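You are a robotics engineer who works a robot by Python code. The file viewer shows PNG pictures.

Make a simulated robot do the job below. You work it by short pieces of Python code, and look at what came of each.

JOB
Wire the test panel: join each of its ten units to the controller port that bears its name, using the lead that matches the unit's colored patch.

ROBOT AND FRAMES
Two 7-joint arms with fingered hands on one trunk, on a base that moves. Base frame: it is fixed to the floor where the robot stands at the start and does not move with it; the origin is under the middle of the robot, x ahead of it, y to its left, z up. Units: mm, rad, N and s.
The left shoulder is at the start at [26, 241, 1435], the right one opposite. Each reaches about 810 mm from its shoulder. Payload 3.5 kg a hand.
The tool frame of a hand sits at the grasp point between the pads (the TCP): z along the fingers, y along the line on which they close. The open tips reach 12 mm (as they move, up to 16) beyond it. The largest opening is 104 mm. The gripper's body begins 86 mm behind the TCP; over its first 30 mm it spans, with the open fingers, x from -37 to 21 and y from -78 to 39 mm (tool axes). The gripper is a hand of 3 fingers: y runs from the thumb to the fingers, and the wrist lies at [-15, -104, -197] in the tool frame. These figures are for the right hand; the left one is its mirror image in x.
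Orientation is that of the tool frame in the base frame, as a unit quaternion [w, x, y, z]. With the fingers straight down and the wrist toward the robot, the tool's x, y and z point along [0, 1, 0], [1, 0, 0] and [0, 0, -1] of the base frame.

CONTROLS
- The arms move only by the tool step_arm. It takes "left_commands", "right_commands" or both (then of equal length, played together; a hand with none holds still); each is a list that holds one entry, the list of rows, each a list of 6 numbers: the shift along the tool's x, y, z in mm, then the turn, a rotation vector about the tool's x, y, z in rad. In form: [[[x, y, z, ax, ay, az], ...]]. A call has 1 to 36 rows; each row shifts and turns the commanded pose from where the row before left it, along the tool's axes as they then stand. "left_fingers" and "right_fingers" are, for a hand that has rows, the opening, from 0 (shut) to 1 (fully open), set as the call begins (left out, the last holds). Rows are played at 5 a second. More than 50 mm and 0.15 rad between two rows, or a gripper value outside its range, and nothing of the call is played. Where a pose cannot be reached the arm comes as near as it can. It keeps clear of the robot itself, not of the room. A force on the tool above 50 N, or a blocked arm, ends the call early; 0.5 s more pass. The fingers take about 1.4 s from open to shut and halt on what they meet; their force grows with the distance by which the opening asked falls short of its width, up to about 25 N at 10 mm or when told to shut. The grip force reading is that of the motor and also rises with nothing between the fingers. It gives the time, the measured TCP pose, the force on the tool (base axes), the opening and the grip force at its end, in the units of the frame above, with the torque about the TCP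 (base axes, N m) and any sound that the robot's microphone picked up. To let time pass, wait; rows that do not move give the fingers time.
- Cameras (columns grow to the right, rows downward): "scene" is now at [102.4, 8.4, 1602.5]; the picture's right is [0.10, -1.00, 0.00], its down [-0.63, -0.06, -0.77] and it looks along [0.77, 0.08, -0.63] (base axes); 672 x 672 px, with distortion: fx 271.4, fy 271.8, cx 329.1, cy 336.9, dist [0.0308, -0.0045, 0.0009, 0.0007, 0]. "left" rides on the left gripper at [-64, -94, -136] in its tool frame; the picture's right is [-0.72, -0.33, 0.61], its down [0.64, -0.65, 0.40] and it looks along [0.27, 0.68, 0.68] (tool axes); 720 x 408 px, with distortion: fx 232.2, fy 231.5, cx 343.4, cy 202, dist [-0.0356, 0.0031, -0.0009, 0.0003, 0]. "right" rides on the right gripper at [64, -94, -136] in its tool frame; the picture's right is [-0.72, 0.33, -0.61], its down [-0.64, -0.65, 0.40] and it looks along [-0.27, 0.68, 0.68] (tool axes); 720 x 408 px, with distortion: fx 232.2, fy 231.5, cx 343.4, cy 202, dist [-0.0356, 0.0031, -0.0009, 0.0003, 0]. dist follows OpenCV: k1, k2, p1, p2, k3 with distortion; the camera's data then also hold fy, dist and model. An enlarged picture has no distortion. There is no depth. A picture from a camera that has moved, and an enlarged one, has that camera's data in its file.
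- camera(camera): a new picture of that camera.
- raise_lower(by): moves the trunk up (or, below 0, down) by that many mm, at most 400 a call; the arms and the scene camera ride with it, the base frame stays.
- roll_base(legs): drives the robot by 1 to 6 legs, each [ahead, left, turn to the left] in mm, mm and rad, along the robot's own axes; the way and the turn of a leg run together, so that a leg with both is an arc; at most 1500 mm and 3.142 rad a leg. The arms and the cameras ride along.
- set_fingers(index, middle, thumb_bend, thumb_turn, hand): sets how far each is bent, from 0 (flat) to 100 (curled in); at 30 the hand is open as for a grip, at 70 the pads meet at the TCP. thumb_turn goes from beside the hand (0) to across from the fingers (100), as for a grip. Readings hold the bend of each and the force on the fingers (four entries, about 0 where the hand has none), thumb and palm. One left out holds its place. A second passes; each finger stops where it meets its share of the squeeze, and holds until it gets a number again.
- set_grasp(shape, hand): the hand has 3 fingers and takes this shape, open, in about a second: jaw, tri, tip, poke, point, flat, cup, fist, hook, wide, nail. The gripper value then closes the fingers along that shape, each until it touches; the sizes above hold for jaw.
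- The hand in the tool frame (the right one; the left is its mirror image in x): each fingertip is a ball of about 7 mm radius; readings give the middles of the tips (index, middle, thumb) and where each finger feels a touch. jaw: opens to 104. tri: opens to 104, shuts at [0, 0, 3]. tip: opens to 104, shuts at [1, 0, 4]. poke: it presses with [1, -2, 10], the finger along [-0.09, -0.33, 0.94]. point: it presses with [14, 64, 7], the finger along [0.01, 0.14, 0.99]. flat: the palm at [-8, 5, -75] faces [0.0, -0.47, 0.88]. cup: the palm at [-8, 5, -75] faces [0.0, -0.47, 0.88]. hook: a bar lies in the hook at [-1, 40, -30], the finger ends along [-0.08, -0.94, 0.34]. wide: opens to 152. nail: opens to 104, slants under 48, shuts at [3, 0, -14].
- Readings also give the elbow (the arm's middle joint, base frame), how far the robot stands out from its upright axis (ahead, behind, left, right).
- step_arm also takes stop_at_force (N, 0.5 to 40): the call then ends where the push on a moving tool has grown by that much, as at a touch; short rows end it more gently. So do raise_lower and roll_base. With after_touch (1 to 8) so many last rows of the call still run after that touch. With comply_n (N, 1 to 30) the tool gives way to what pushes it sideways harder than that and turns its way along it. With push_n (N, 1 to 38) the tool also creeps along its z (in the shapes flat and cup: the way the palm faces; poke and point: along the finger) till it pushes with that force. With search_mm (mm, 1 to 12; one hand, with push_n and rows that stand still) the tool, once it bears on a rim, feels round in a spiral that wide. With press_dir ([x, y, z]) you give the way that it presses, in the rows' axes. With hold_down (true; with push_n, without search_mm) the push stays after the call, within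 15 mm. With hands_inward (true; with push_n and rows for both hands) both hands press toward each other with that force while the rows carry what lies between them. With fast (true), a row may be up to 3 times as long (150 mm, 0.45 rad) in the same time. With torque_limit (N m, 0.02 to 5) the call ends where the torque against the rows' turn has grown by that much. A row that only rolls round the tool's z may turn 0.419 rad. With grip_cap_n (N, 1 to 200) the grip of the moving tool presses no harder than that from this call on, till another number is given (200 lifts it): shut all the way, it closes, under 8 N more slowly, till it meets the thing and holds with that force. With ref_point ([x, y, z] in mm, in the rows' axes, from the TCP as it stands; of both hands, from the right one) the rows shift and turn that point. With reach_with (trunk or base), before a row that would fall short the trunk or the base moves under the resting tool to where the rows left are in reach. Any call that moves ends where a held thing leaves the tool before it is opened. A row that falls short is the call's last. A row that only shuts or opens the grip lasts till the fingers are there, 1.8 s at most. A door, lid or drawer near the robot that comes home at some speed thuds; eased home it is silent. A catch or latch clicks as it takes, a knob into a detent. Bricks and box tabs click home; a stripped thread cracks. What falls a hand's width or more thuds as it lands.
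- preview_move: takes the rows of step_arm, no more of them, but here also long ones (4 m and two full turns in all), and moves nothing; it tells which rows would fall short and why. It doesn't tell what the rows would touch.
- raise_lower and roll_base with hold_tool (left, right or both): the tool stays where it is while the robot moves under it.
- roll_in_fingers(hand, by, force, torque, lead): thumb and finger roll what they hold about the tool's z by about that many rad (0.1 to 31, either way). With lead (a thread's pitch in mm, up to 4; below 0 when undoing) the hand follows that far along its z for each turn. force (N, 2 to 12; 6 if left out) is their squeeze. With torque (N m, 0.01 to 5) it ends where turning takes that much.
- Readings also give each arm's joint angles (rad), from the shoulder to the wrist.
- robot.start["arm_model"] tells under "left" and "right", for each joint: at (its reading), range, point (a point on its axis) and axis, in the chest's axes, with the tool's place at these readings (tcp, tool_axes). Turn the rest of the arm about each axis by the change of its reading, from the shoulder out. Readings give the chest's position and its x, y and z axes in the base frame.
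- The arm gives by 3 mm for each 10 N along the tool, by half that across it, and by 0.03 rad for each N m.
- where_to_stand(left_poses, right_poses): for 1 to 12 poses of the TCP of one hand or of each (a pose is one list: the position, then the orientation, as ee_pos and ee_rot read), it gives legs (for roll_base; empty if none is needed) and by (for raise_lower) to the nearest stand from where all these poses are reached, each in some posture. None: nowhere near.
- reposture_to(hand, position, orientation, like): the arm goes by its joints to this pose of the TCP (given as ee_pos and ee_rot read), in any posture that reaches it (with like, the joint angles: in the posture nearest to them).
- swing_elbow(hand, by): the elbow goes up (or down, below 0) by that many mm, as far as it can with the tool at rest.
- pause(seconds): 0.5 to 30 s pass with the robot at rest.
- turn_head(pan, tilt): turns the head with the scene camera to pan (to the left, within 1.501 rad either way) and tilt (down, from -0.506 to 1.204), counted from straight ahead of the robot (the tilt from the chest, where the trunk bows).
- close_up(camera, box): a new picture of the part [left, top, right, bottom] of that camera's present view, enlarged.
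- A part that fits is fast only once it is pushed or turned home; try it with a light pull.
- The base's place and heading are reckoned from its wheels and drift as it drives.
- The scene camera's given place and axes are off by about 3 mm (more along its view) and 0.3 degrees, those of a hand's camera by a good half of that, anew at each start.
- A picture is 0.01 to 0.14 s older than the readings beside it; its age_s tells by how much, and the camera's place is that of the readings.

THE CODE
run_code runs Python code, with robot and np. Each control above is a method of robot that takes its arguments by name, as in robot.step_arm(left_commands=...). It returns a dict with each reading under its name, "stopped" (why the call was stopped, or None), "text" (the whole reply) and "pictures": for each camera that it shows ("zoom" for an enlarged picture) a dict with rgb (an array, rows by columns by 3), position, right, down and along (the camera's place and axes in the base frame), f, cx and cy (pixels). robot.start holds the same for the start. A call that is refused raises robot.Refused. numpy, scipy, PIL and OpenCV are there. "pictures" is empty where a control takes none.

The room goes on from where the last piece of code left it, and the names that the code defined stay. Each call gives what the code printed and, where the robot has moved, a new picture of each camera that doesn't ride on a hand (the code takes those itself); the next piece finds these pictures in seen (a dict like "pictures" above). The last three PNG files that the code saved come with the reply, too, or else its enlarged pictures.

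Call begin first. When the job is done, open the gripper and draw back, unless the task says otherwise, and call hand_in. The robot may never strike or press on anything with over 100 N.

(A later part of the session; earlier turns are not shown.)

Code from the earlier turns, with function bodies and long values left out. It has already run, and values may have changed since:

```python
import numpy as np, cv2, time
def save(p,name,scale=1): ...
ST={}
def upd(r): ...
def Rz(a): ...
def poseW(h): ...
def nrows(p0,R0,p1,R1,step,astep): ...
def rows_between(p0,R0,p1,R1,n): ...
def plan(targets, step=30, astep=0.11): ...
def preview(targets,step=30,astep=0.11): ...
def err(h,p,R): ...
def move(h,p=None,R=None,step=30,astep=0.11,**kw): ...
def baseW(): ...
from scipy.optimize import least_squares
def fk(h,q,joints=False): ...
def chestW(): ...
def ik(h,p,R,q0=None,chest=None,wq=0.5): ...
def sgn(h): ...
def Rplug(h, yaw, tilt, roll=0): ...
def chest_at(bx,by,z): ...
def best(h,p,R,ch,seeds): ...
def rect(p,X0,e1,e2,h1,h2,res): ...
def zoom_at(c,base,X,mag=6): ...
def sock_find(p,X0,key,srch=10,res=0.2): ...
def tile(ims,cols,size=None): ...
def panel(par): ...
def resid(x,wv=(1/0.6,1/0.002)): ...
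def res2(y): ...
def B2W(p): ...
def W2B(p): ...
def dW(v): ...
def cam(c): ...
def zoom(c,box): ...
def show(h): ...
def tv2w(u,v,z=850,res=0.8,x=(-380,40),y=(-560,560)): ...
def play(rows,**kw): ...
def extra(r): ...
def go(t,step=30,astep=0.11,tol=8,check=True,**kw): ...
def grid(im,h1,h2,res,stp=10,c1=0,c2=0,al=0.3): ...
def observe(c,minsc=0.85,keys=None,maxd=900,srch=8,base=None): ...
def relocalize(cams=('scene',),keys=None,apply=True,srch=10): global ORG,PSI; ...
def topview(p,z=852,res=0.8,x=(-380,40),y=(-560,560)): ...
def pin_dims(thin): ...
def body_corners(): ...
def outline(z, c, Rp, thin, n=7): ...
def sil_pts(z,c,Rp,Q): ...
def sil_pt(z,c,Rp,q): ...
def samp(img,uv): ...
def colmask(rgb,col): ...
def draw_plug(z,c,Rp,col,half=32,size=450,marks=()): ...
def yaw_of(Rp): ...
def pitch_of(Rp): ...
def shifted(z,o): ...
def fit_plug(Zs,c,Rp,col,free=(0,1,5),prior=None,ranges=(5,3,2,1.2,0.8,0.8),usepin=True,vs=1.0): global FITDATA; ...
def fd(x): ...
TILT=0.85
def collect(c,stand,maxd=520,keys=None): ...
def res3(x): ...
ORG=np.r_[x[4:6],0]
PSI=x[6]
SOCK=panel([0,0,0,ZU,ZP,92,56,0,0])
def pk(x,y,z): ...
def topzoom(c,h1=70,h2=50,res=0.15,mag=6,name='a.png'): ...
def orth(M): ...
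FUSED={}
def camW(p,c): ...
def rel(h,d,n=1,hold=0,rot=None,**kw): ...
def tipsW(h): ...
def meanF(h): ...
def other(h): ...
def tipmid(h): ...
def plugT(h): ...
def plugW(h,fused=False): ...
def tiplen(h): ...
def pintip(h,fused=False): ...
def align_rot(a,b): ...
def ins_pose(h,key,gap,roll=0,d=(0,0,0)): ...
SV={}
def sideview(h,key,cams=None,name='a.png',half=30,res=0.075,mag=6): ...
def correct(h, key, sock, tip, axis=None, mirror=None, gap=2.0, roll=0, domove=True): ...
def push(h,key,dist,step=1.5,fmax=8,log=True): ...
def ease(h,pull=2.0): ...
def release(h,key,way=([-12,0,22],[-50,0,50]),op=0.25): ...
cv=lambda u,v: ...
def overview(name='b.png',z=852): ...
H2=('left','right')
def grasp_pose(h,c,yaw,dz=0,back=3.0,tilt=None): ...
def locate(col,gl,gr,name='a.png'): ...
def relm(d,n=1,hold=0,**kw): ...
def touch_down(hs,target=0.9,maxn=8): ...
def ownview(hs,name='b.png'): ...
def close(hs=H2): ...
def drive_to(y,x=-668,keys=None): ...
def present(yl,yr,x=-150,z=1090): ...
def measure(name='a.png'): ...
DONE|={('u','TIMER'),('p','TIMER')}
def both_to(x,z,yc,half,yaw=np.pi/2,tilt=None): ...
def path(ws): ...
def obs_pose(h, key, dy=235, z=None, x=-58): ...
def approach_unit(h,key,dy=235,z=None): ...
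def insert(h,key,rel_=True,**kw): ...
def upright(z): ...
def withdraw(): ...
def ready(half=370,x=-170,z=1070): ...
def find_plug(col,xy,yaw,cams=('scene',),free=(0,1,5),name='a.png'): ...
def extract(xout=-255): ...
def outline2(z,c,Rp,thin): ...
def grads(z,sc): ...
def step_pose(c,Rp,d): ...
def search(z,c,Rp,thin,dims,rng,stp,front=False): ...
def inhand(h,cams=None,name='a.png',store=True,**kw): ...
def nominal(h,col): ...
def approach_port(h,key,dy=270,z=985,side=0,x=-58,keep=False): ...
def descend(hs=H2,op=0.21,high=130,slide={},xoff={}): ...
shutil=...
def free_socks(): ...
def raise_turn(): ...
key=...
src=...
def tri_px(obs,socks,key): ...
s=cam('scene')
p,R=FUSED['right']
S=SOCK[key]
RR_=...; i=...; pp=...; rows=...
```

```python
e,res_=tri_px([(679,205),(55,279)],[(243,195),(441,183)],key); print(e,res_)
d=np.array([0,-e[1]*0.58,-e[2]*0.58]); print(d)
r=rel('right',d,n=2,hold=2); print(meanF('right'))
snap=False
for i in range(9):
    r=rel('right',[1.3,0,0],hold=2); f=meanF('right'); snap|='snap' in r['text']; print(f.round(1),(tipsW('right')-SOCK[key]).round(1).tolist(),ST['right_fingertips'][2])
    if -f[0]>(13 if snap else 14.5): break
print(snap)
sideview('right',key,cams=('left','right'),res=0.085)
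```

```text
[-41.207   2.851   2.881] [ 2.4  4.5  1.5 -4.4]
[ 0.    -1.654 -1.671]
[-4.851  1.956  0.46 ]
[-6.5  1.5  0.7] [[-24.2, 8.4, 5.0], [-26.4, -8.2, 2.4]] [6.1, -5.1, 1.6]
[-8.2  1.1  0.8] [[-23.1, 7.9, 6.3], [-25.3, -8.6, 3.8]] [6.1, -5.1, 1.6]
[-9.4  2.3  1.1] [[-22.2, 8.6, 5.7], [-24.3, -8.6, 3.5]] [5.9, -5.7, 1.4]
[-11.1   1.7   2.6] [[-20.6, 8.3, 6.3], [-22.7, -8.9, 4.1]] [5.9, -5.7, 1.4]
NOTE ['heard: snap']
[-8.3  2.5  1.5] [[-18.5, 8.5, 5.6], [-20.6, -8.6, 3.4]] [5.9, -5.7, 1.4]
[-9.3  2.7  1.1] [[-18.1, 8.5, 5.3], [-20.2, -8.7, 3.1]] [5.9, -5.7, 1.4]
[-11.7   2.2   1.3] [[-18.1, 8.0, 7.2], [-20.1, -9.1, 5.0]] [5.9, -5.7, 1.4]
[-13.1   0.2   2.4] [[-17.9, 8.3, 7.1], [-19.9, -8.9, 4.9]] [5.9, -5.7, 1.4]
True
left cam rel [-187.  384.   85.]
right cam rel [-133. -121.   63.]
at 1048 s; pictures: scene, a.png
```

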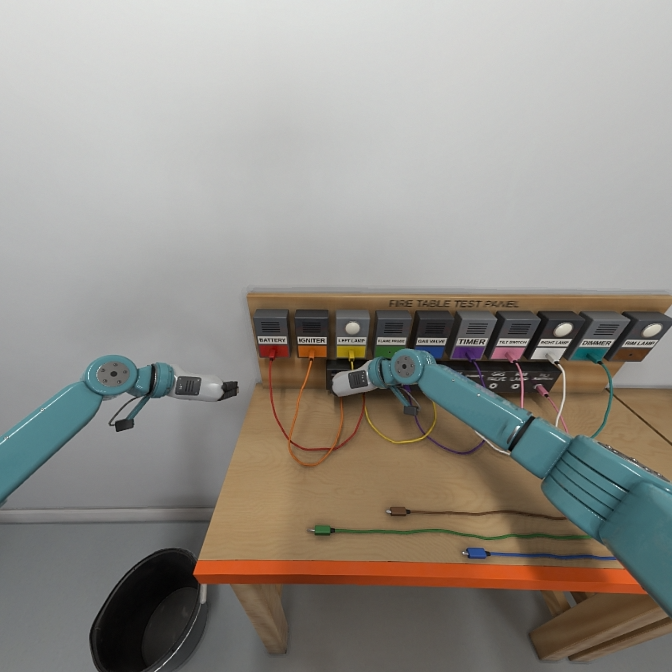

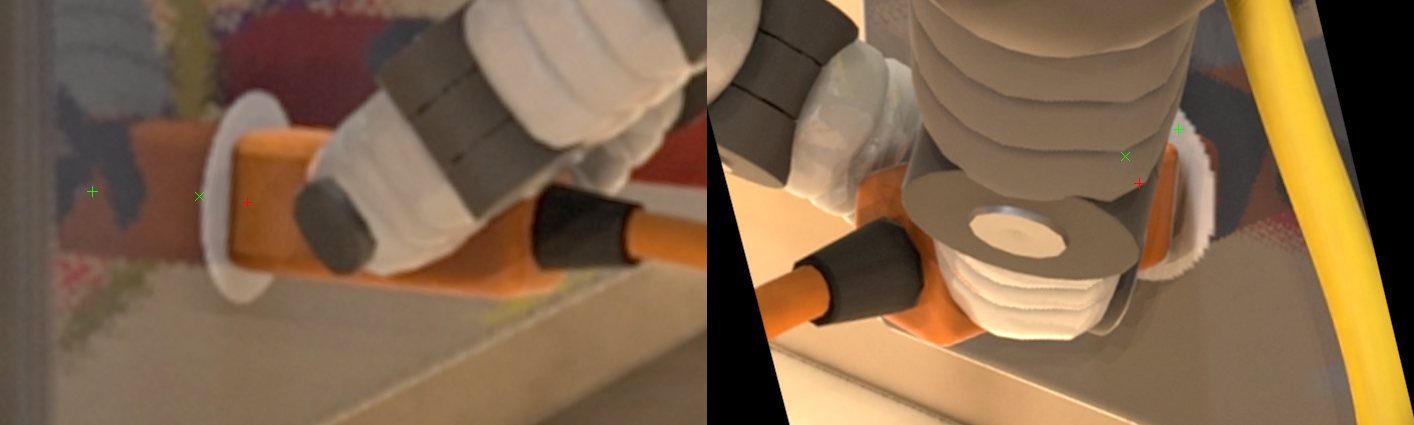

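```python
release('right',key); DONE.add(key); ims=sideview('right',key,cams=('left','right'),name=None,res=0.12); save(tile(ims,2),'a.png')
def grasp_pose(h,c,yaw,dz=0,back=None,tilt=None):
    back={'left':3.5,'right':1.2}[h] if back is None else back
    R=Rplug(h,yaw,TILT if tilt is None else tilt); g=np.array([c[0],c[1],858.5+dz])-back*np.array([np.cos(yaw),np.sin(yaw),0])
    return g-R@np.array([0,-0.7,3.5]),R
def reset_hands():
    for h in H2: upd(robot.set_grasp(shape='tip',hand=h))
    relm({h:[0,0,0] for h in H2},hold=7,left_fingers=0.225,right_fingers=0.225)
    for h in H2: print(ST[h+'_fingertips'],ST[h+'_bend'])
withdraw(); ready(); reset_hands(); drive_to(-95,x=-745); overview()
locate('brown',(-275,153),(-271,-343),name='c.png')
```

```text
eased: F [ 2.7  2.9 -0.1]
tip depth under pull [10.6  5.8  2.2]
left cam rel [-186.  384.   84.]
right cam rel [-185. -121.  112.]
left elbow lowered 1089.1 [ 0.48  0.98  0.07  1.95  1.39 -1.36 -1.1 ]
right elbow lowered 1086.7 [ 0.43  0.97  0.13  1.97  1.38 -1.39 -1.08]
[[0.2, 18.1, 4.0], [9.0, -4.0, -47.6], [0.7, -19.1, 3.4]] [61.0, 93.0, 61.0, 100.0]
[[0.5, 19.3, 3.8], [-8.6, -3.9, -47.3], [0.0, -21.1, 2.6]] [61.0, 93.0, 61.0, 100.0]
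reloc n 4 shift [-1.   -2.49] turn -0.001 rms 0.09
base [-742.4    -91.497    0.002]
brown c [-275.8  151.9  855.4] yaw 1.578 [(70, 86, [-0.0, -0.0])]
brown c [-271.8 -339.9  855.4] yaw -1.559 [(50, 85, [0.0, -0.0])]
at 1078 s; pictures: scene, a.png, b.png, c.png
```

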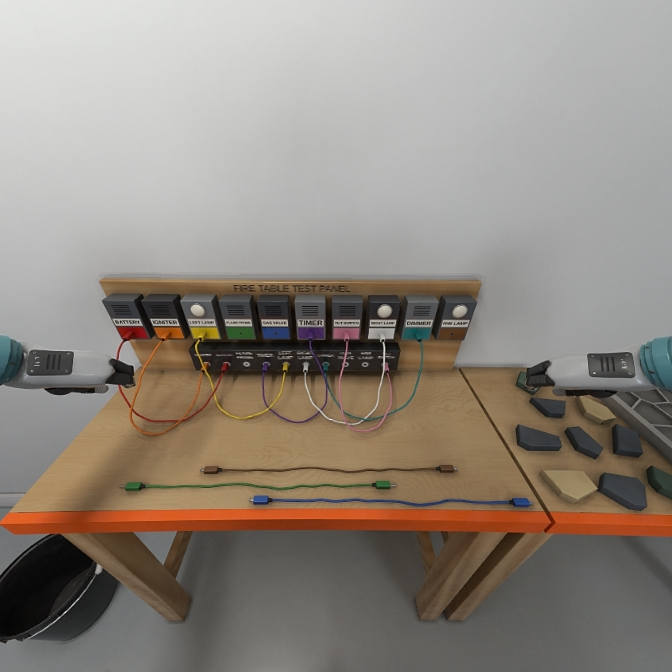

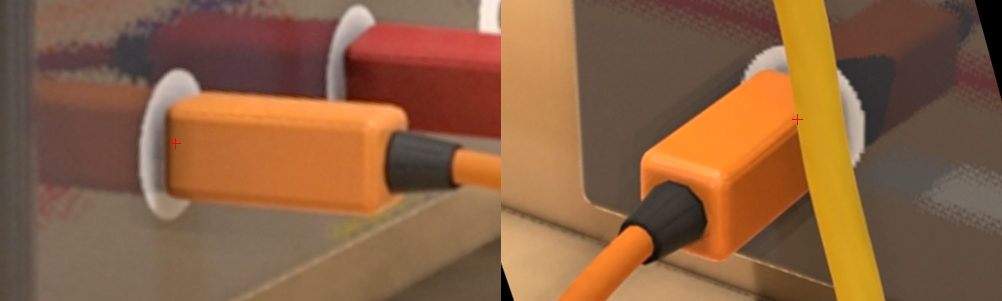

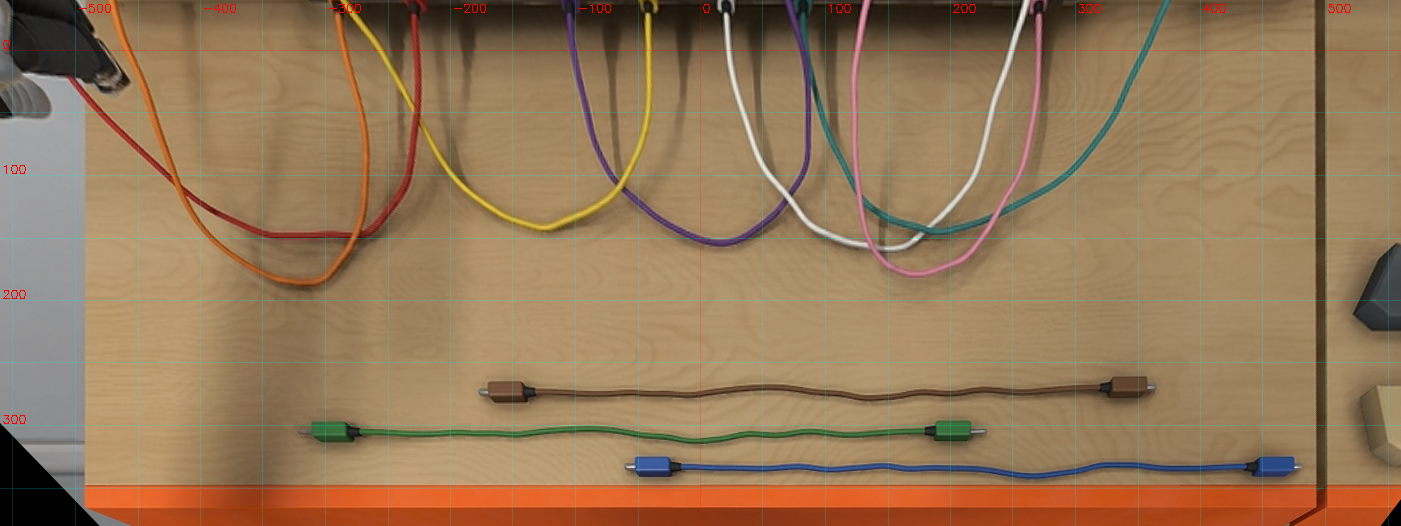

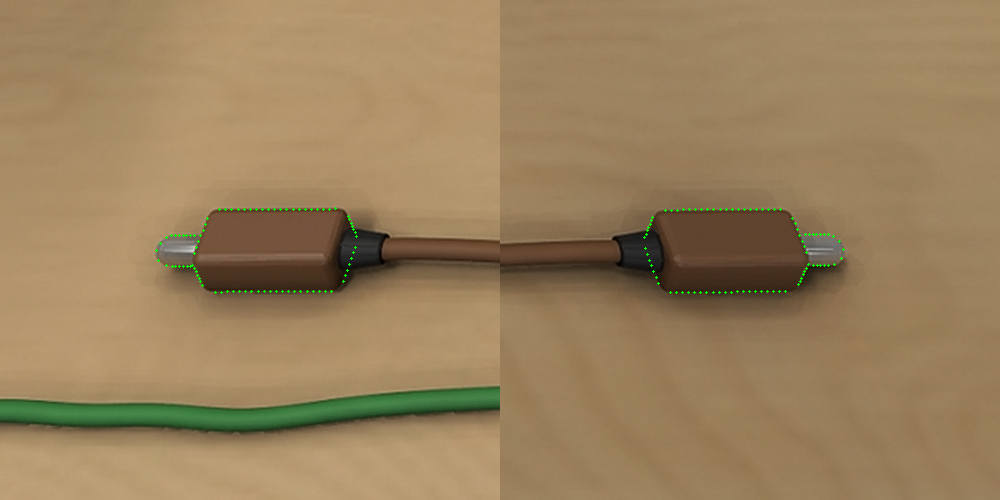

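```python
def relocalize(cams=('scene',),keys=None,apply=True,srch=10):
    global ORG,PSI
    O=[]
    for c in cams: O+=observe(c,keys=keys,maxd=1000 if c=='scene' else 450,srch=srch)[0]
    yb=np.mean([SOCK[o['key']][1] for o in O]) if O else 0
    def f(x): return np.concatenate([np.cross(o['v'],Rz(x[2])@SOCK[o['key']]+[x[0],x[1],0]-o['o']) for o in O]+[[x[2]*100]])
    s=least_squares(f,np.zeros(3),loss='soft_l1',x_scale=[1,1,0.002]); x=s.x
    print('reloc n',len(O),'shift',x[:2].round(2),'turn',round(x[2],4),'rms',np.sqrt((s.fun**2).sum()/max(1,len(O))).round(2))
    if apply and len(O)>=1: ORG=W2B([x[0],x[1],0]); PSI=PSI+x[2]
    return O
descend(op=0.225,high=100)
for h in H2: print(ST[h+'_fingertips'])
```

```text
left touch [[-254.8, 148.8, 856.6], [-293.7, 147.2, 857.1]] [-0.3 -0.1  0.9]
right touch [[-253.5, -336.1, 858.1], [-291.3, -336.3, 859.0]] [-0.1  0.4  2.1]
left q [ 0.42  0.22 -0.76  1.77 -0.65 -1.73  0.28] elbow [-580.  201.  958.]
right q [ 0.38  0.23 -0.7   1.8  -0.65 -1.68  0.23] elbow [-582. -381.  952.]
[[-0.2, 18.9, 4.2], [9.0, -4.0, -47.6], [-0.6, -20.1, 3.0]]
[[0.3, 16.7, 3.7], [-8.6, -3.9, -47.3], [0.0, -21.1, 2.6]]
at 1092 s; pictures: scene, b.png
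```

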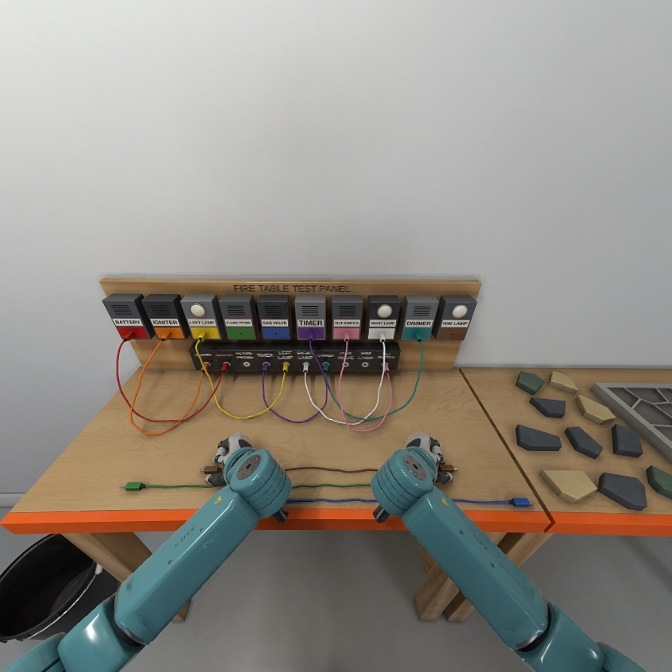

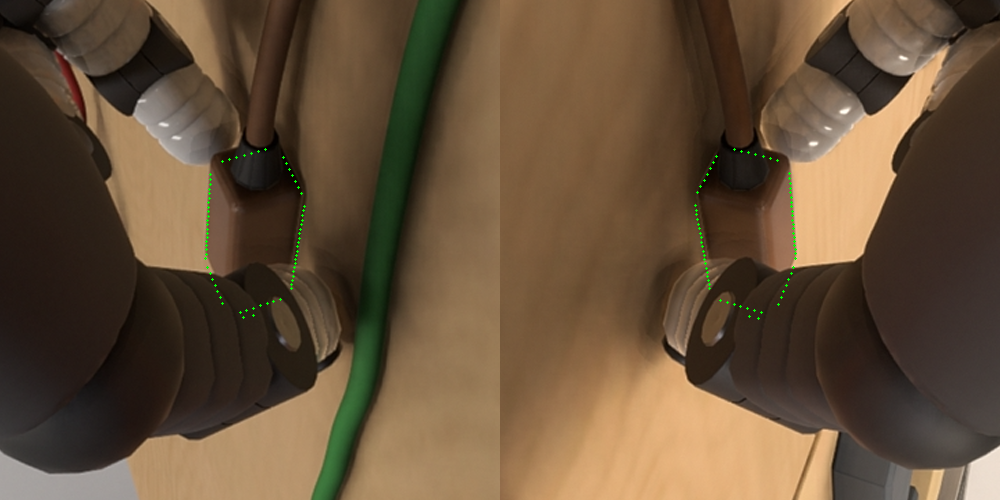

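```python
close(); extract(xout=-290); raise_turn(); drive_to(-290); measure('c.png')
key=('u','RIM LAMP'); approach_unit('right',key,dy=240,z=1075)
```

```text
left open 5.4 grip 17.2 [-0.4, 7.3, 3.6] [-0.5, -12.2, 2.9] [0.1 0.1 1.6]
right open 3.1 grip 25.3 [1.2, 9.0, 4.8] [0.4, -10.2, 2.9] [0.5 0.3 3. ]
left open 6.4 grip 10.7 F [-0.5  0.4 -0.1]
right open 3.0 grip 11.4 F [0.  1.5 0.6]
reloc n 5 shift [ 1.55 -2.16] turn -0.0013 rms 0.09
base [-666.669 -290.127    0.006]
left brown from tips (along,left,up) [ 2.8  1.1 -3.3] rot(roll,pitchdown,yaw) [ 0.051 -0.024  0.03 ] scores 0.68 0.58
right brown from tips (along,left,up) [ 2.7  2.1 -2.7] rot(roll,pitchdown,yaw) [-0.05  -0.004 -0.04 ] scores 0.60 0.61
q [ 1.05  0.62 -0.86  1.59  1.19 -0.85 -1.23]
left cam rel [-188.  353.  103.]
at 1112 s; pictures: scene, c.png, a.png
```

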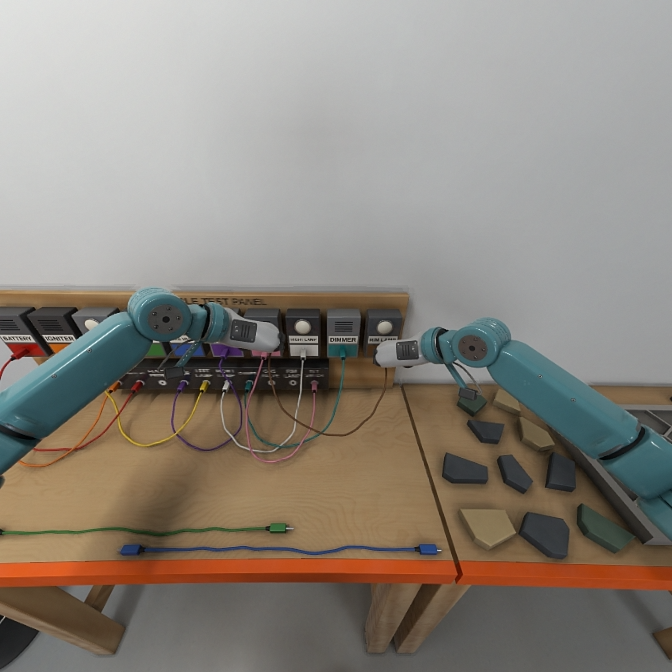

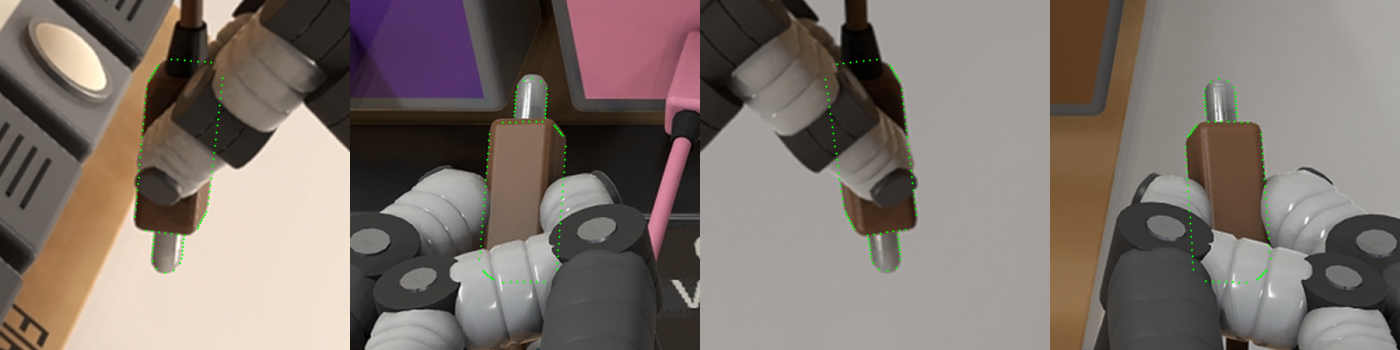

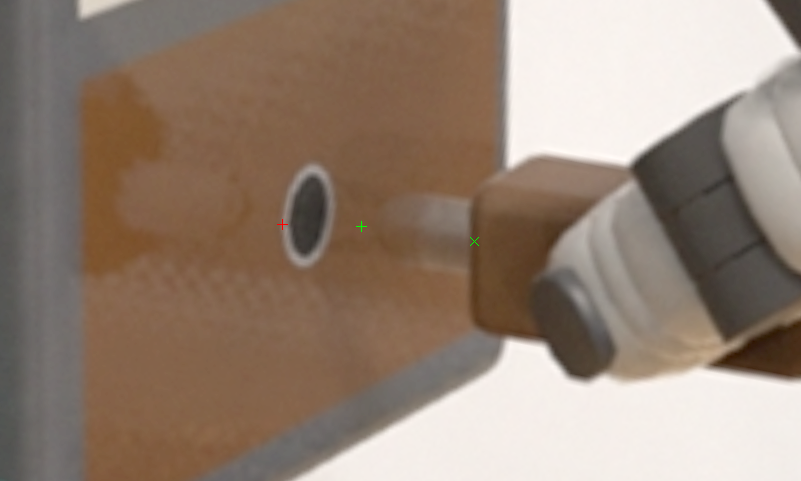

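```python
correct('right',key,(309,216),(378,223),(470,235),(247,207))
ok=insert('right',key)
if ok:
    shutil.copy('a.png','c.png')
    key=('p','RIM LAMP'); approach_port('left',key,z=990,dy=290,side=6)
```

```text
tip rel socket [-5.86 -0.48 -0.  ] model change [ 0.55  0.12 -0.52] pitch up -0.005 yaw 0.0
NOTE ['heard: snap']
-0.8:0 -0.9:0 1.2:2 1.8:2 2.3:4 3.8:5 4.2:5 6.2:8 6.5:9 6.9:11 9.8:8 10.2:8 10.4:11 10.8:15 last F [-14.6, -0.3, 1.3] snap True
eased: F [ 1.9  2.  -1.2]
tip depth under pull [ 9.9 -1.3  0. ]
left cam rel [-188.  354.  102.]
right cam rel [-208.  -99.   99.]
q [ 0.97  0.49 -1.    1.41  1.1  -0.64 -1.24]
right cam rel [-185. -401.  123.]
at 1154 s; pictures: scene, c.png, a.png, b.png
```

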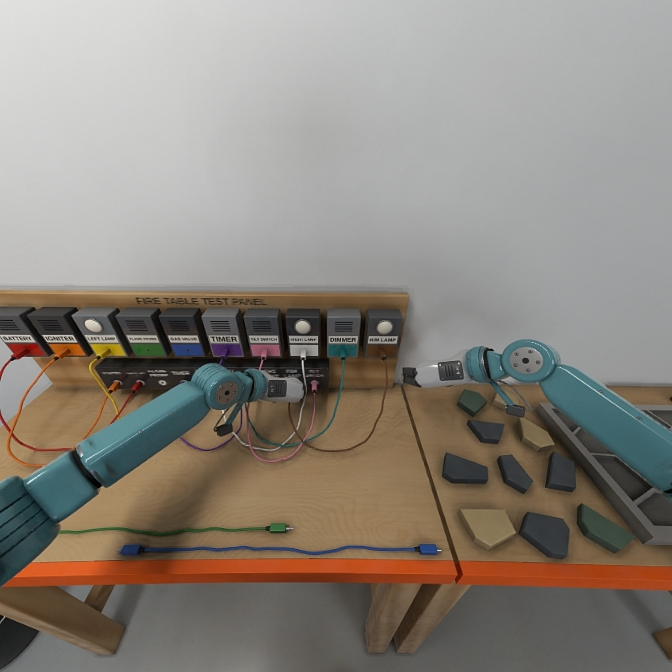

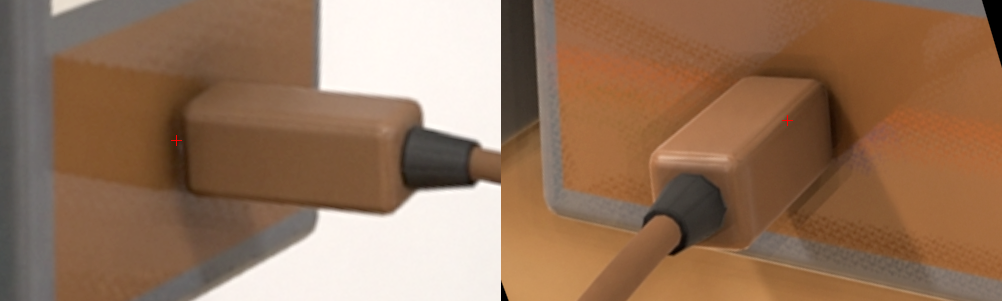

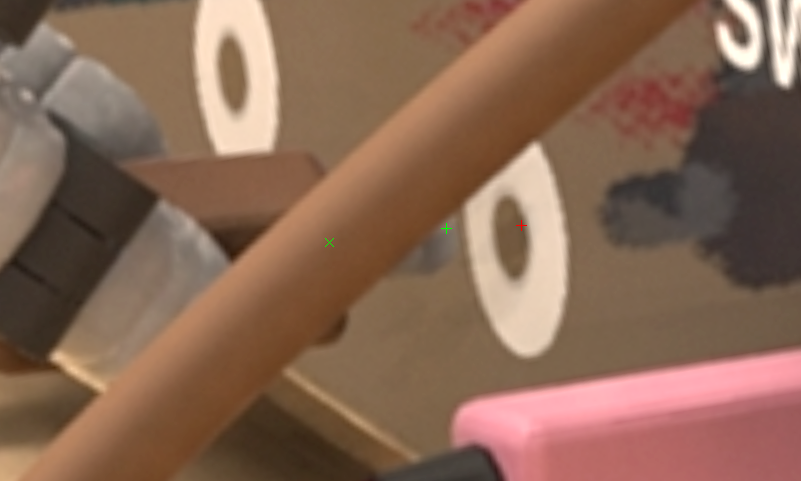

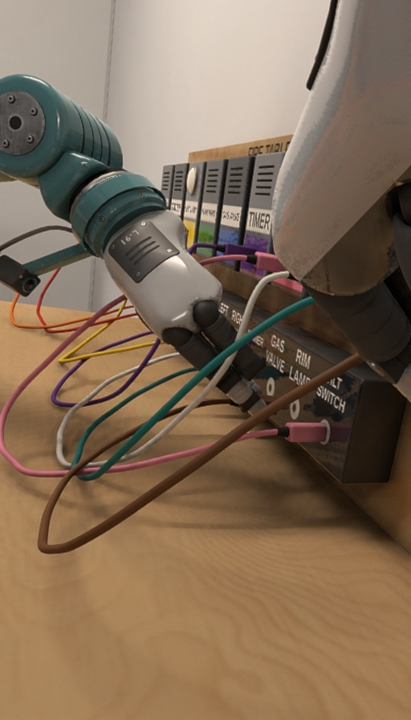

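```python
r=rel('right',[0,0,30],n=3,hold=2,stop_at_force=4); sideview('left',key)
```

```text
right cam rel [-184. -402.  154.]
at 1156 s; pictures: scene, a.png
```

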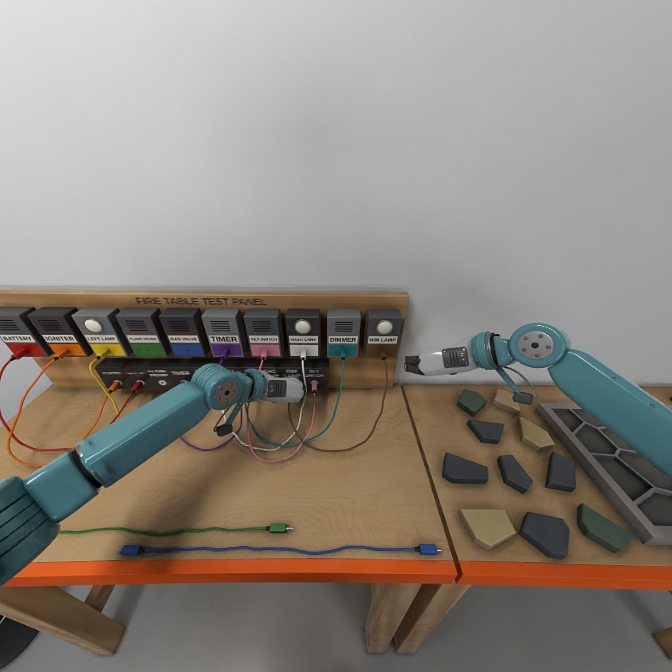

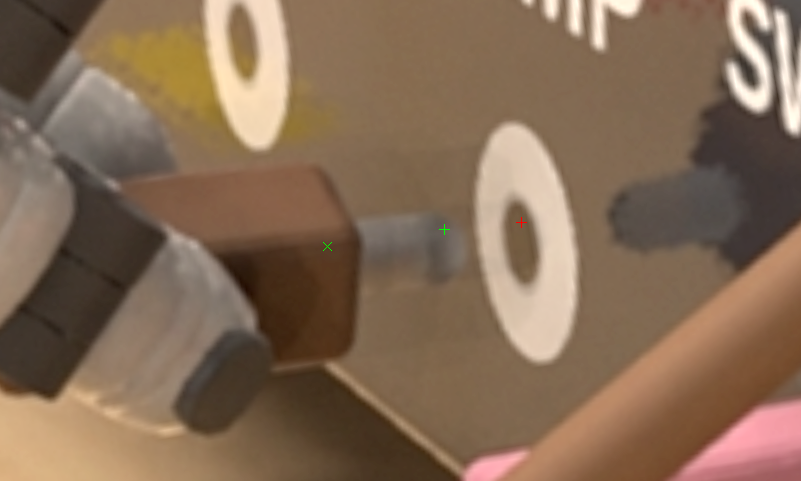

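```python
correct('left',key,(527,242),(467,243),(360,254),(606,216))
ok=insert('left',key)
if ok:
    withdraw(); ready(); reset_hands(); drive_to(45,x=-775); overview()
    locate('green',(-307,292),(-306,-201),name='c.png')
```

```text
tip rel socket [-5.87 -1.75  1.46] model change [ 1.09 -0.51  0.62] pitch up -0.03 yaw 0.007
NOTE ['heard: snap']
-0.9:0 -0.6:0 2.0:1 3.8:2 4.3:4 5.9:5 5.0:6 6.3:8 6.7:10 9.7:10 10.3:8 10.6:10 11.0:14 last F [-13.5, 0.6, 2.5] snap True
eased: F [ 1.8  1.1 -1. ]
tip depth under pull [8.1 3.2 2.7]
right cam rel [-185. -402.  154.]
left cam rel [-215.   97.   97.]
left elbow lowered 1078.7 [ 0.5   0.94  0.08  1.96  1.35 -1.41 -1.09]
right elbow lowered 1077.0 [ 0.48  0.93  0.12  1.94  1.36 -1.42 -1.11]
[[0.0, 18.3, 4.3], [8.8, -3.6, -46.5], [0.7, -20.1, 2.8]] [61.0, 93.0, 61.0, 100.0]
[[0.4, 17.9, 4.2], [-9.2, -3.7, -47.4], [-0.9, -19.8, 3.3]] [61.0, 93.0, 61.0, 100.0]
reloc n 4 shift [1.21 1.14] turn -0.0003 rms 0.13
base [-780.565   37.887    0.001]
green c [-307.   291.   855.4] yaw 1.569 [(75, 88, [-0.0, -0.0])]
green c [-306.5 -200.8  855.4] yaw -1.567 [(66, 88, [0.0, -0.0])]
at 1199 s; pictures: scene, a.png, b.png, c.png
```

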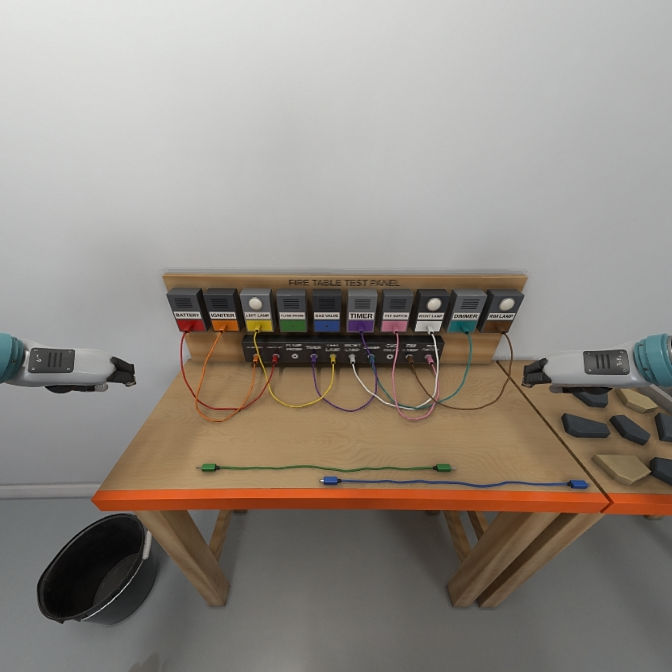

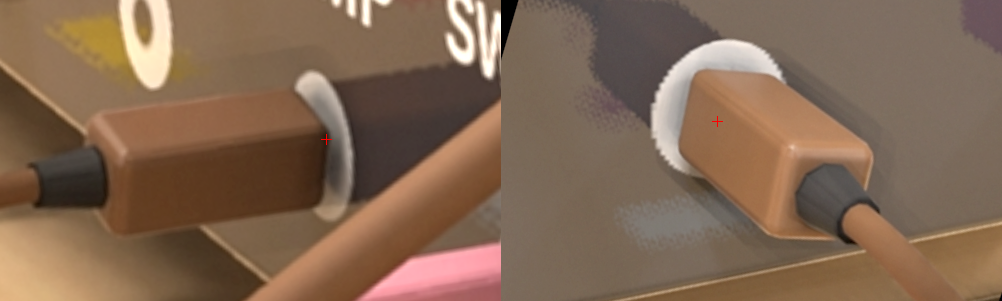

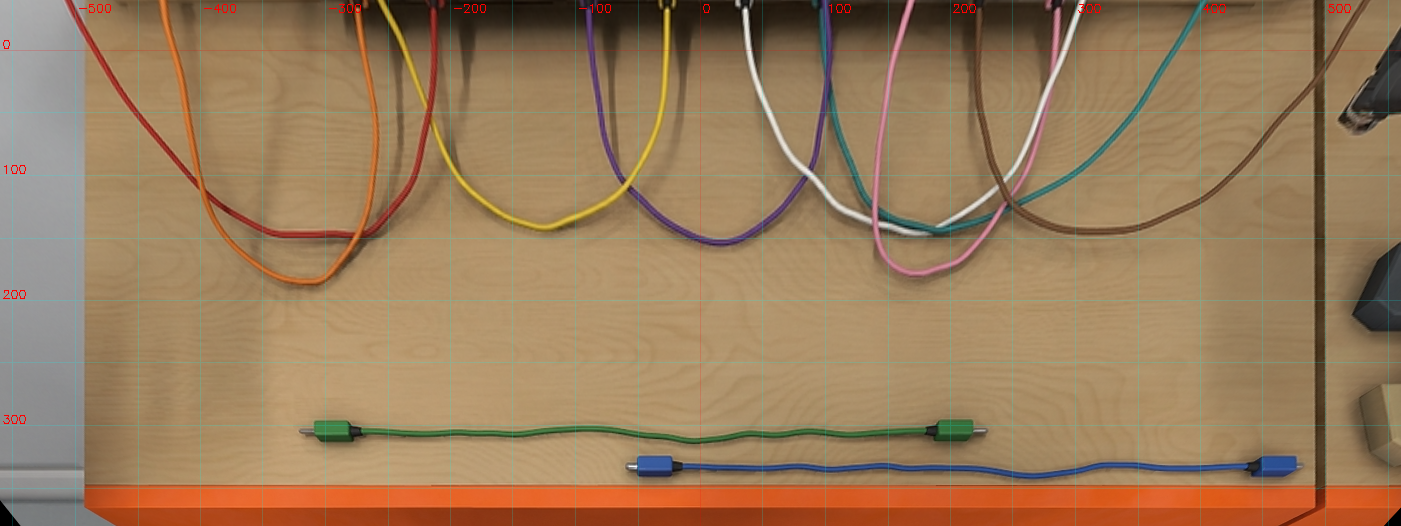

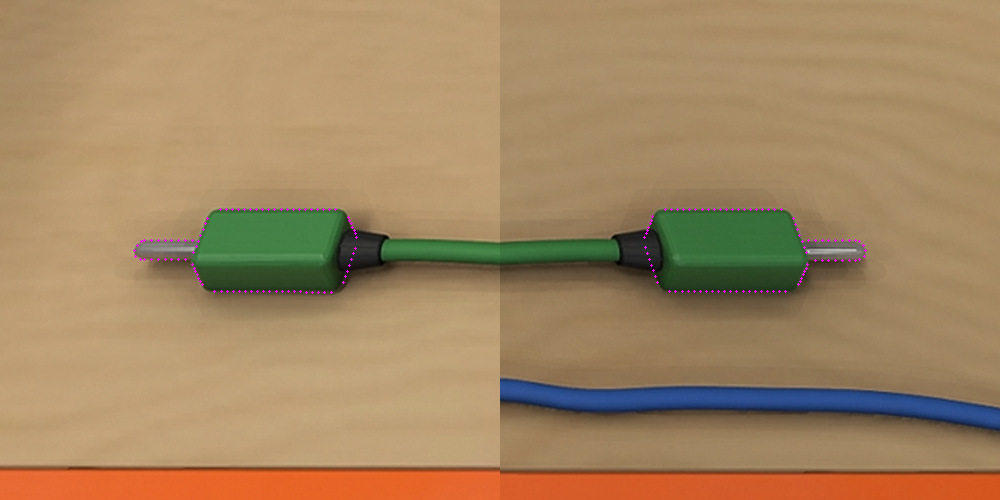

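```python
descend(op=0.205,high=100)
for h in H2: print(ST[h+'_fingertips'])
```

```text
left touch [[-288.9, 286.7, 857.8], [-324.1, 286.8, 858.6]] [ 0.6 -0.2  1.8]
right touch [[-289.2, -200.6, 857.7], [-324.5, -200.1, 858.8]] [-0.1  0.2  1.2]
left q [ 0.4   0.23 -0.73  1.78 -0.65 -1.7   0.25] elbow [-615.  331.  953.]
right q [ 0.42  0.24 -0.74  1.77 -0.64 -1.72  0.27] elbow [-608. -249.  956.]
[[-0.6, 16.7, 4.1], [8.8, -3.6, -46.5], [-0.2, -18.5, 3.5]]
[[0.8, 17.0, 4.4], [-9.2, -3.7, -47.4], [0.4, -18.3, 3.2]]
at 1212 s; pictures: scene, b.png
```

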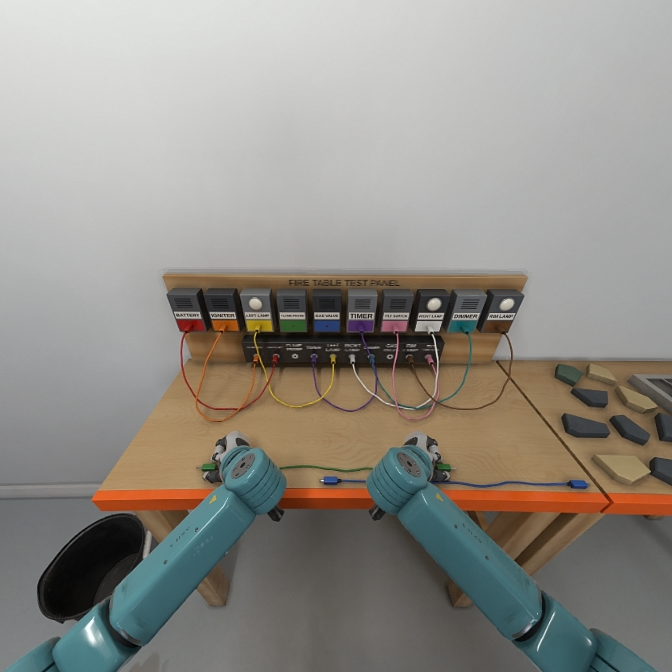

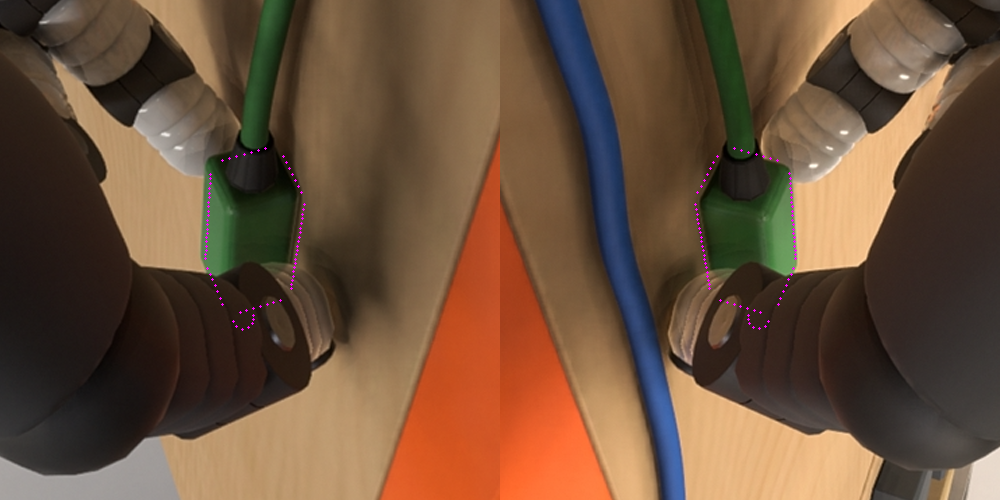

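```python
close(); extract(xout=-300); raise_turn(); drive_to(185); measure('c.png')
key=('p','FLAME PROBE')
po,Ro=obs_pose('left',key,245,1075)
go({'left':[(po+[-40,0,15],Ro),(po,Ro)],'right':[ins_pose('right',key,120,d=(0,-30,160)),ins_pose('right',key,110,d=(0,0,140))]},step=15,astep=0.09)
approach_port('right',key,side=-4,keep=True)
```

```text
left open 2.5 grip 24.9 [-1.1, 8.4, 4.9] [1.1, -11.4, 2.7] [0.6 0.1 3. ]
right open 6.3 grip 19.6 [2.0, 9.5, 4.1] [-3.0, -9.9, 1.8] [ 0.3 -0.6  2.9]
STOPPED stopped in row 2 (right hand): the force on the tool changed by as much as was asked; the commanded pose now lies on the row's line, as far along as the tool got
left open 3.7 grip 11.5 F [ 0.4 -0.4 -0.7]
right open 6.3 grip 11.9 F [-0.1  0.8 -0.3]
reloc n 4 shift [ 1.2  -0.31] turn -0.0005 rms 0.09
base [-668.707  188.665    0.002]
left green from tips (along,left,up) [ 3.2  0.7 -3.7] rot(roll,pitchdown,yaw) [ 0.05  -0.019  0.03 ] scores 0.63 0.57
right green from tips (along,left,up) [ 0.2  3.1 -1.5] rot(roll,pitchdown,yaw) [ 0.   -0.   -0.05] scores 0.66 0.58
q [ 0.98  0.43 -1.04  1.39  1.02 -0.61 -1.2 ]
left cam rel [-187.  359.  207.]
at 1240 s; pictures: scene, c.png, a.png, b.png
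```

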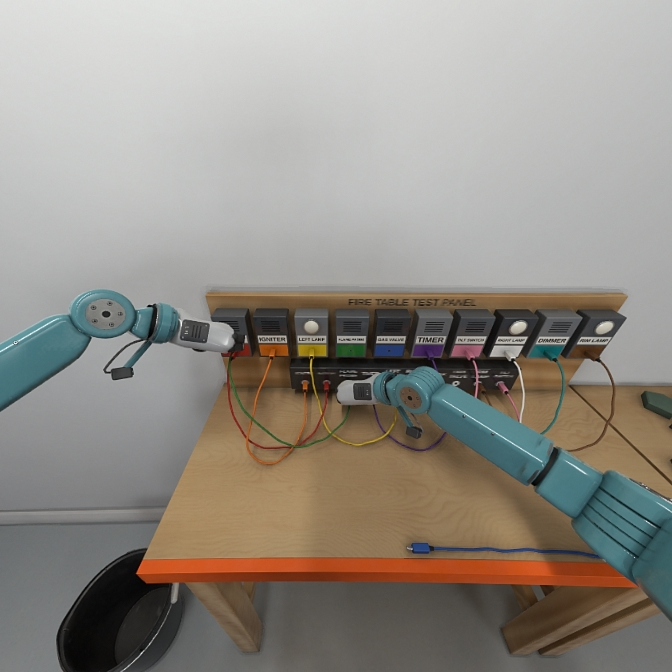

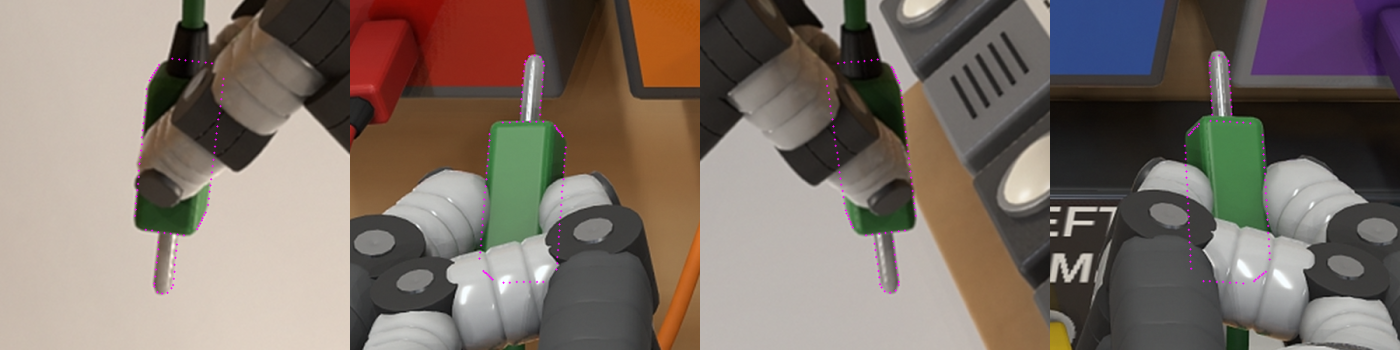

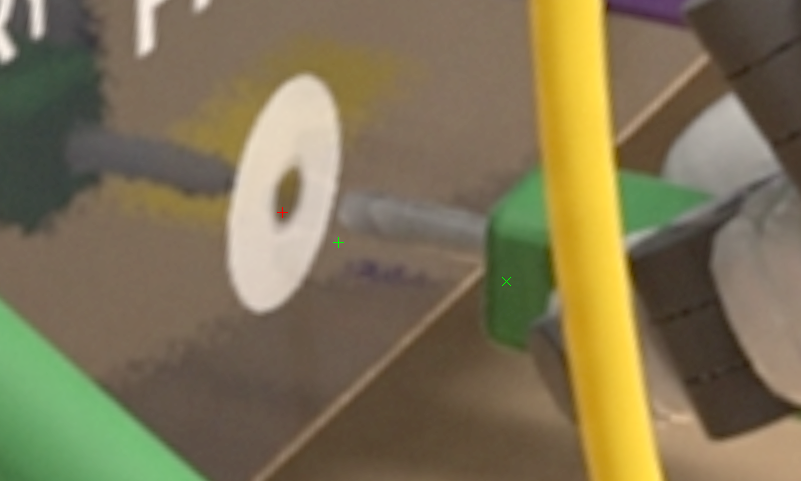

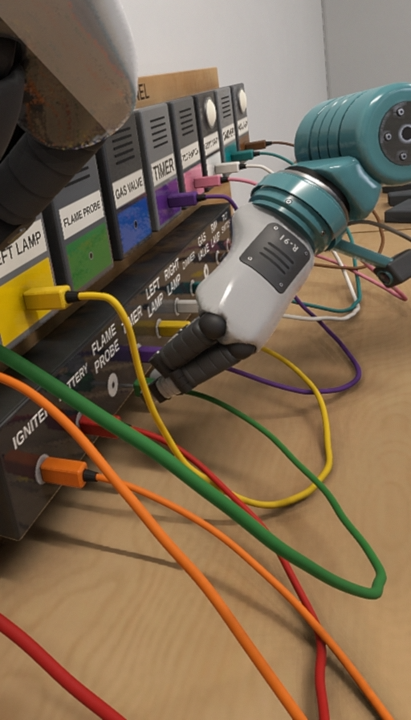

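```python
correct('right',key,(284,193),(338,207),(487,240),(233,180))
ok=insert('right',key)
if ok:
    shutil.copy('a.png','c.png')
    p,R=poseW('right'); go({'right':[(p-R[:,2]*110+[0,0,10],R)]},step=12,stop_at_force=4)
    go({'right':[([-150,60,1080],Rplug('right',0,TILT)),([-130,-100,1090],Rplug('right',0.1,TILT))],'left':[([-100,370,1090],Rplug('left',0,TILT)),([-120,280,1090],Rplug('left',0,TILT))]},step=15,stop_at_force=4)
    key=('u','FLAME PROBE'); approach_unit('left',key,dy=240,z=1075)
```

```text
tip rel socket [-4.48 -0.11 -0.12] model change [ 0.78 -0.99  0.74] pitch up -0.013 yaw -0.003
NOTE ['heard: snap']
-2.6:0 -0.6:-0 -1.3:0 2.0:0 2.9:2 5.5:3 4.4:3 6.9:3 7.5:4 8.1:4 8.1:6 9.1:8 8.8:10 11.0:9 13.2:8 13.5:9 13.9:12 14.1:14 last F [-14.0, -0.9, 1.4] snap True
eased: F [ 2.   0.9 -0.1]
tip depth under pull [14.2 -1.2  2.7]
left cam rel [-187.  359.  207.]
right cam rel [-205. -101.   93.]
q [ 1.26  0.2  -1.17  1.36  0.87 -0.79 -0.78]
right cam rel [-186. -351.  101.]
at 1285 s; pictures: scene, c.png, a.png
```

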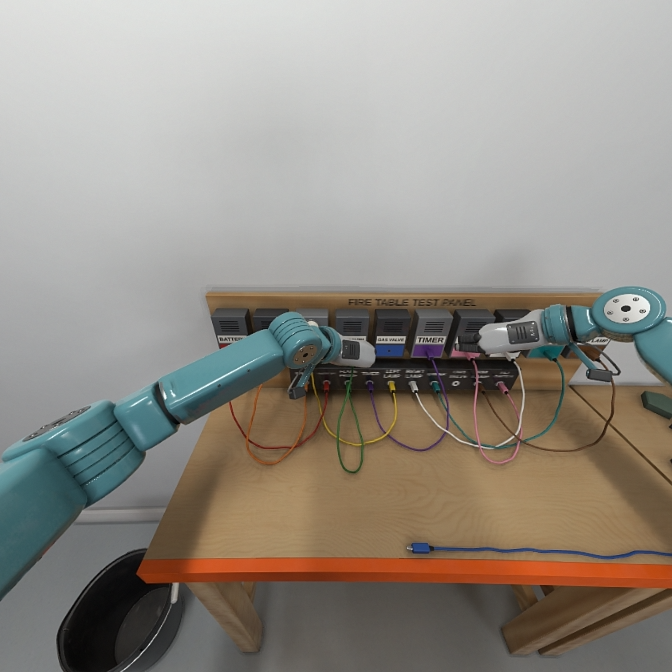

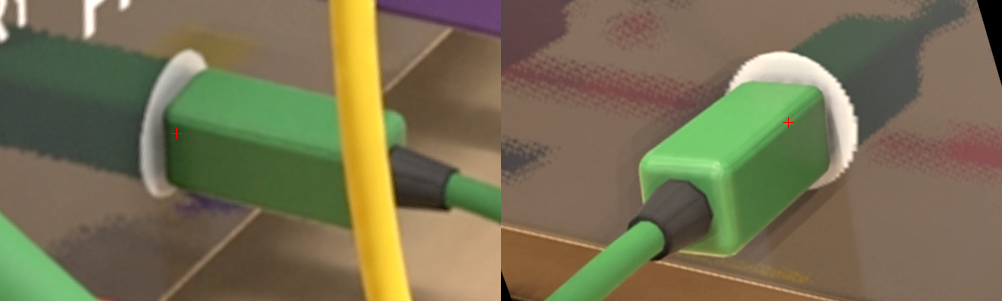

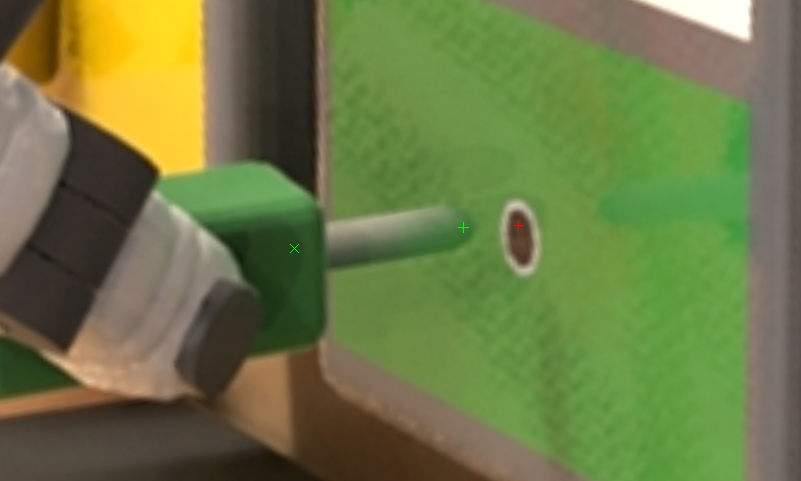

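```python
correct('left',key,(520,238),(474,224),(328,246),(604,208),gap=4.5)
sideview('left',key,cams=('right','left'),res=0.085)
```

```text
tip rel socket [-5.68 -3.06  2.41] model change [-0.01 -1.1   1.5 ] pitch up 0.02 yaw -0.005
right cam rel [-186. -351.  101.]
left cam rel [-178.   96.   52.]
at 1286 s; pictures: scene, a.png
```

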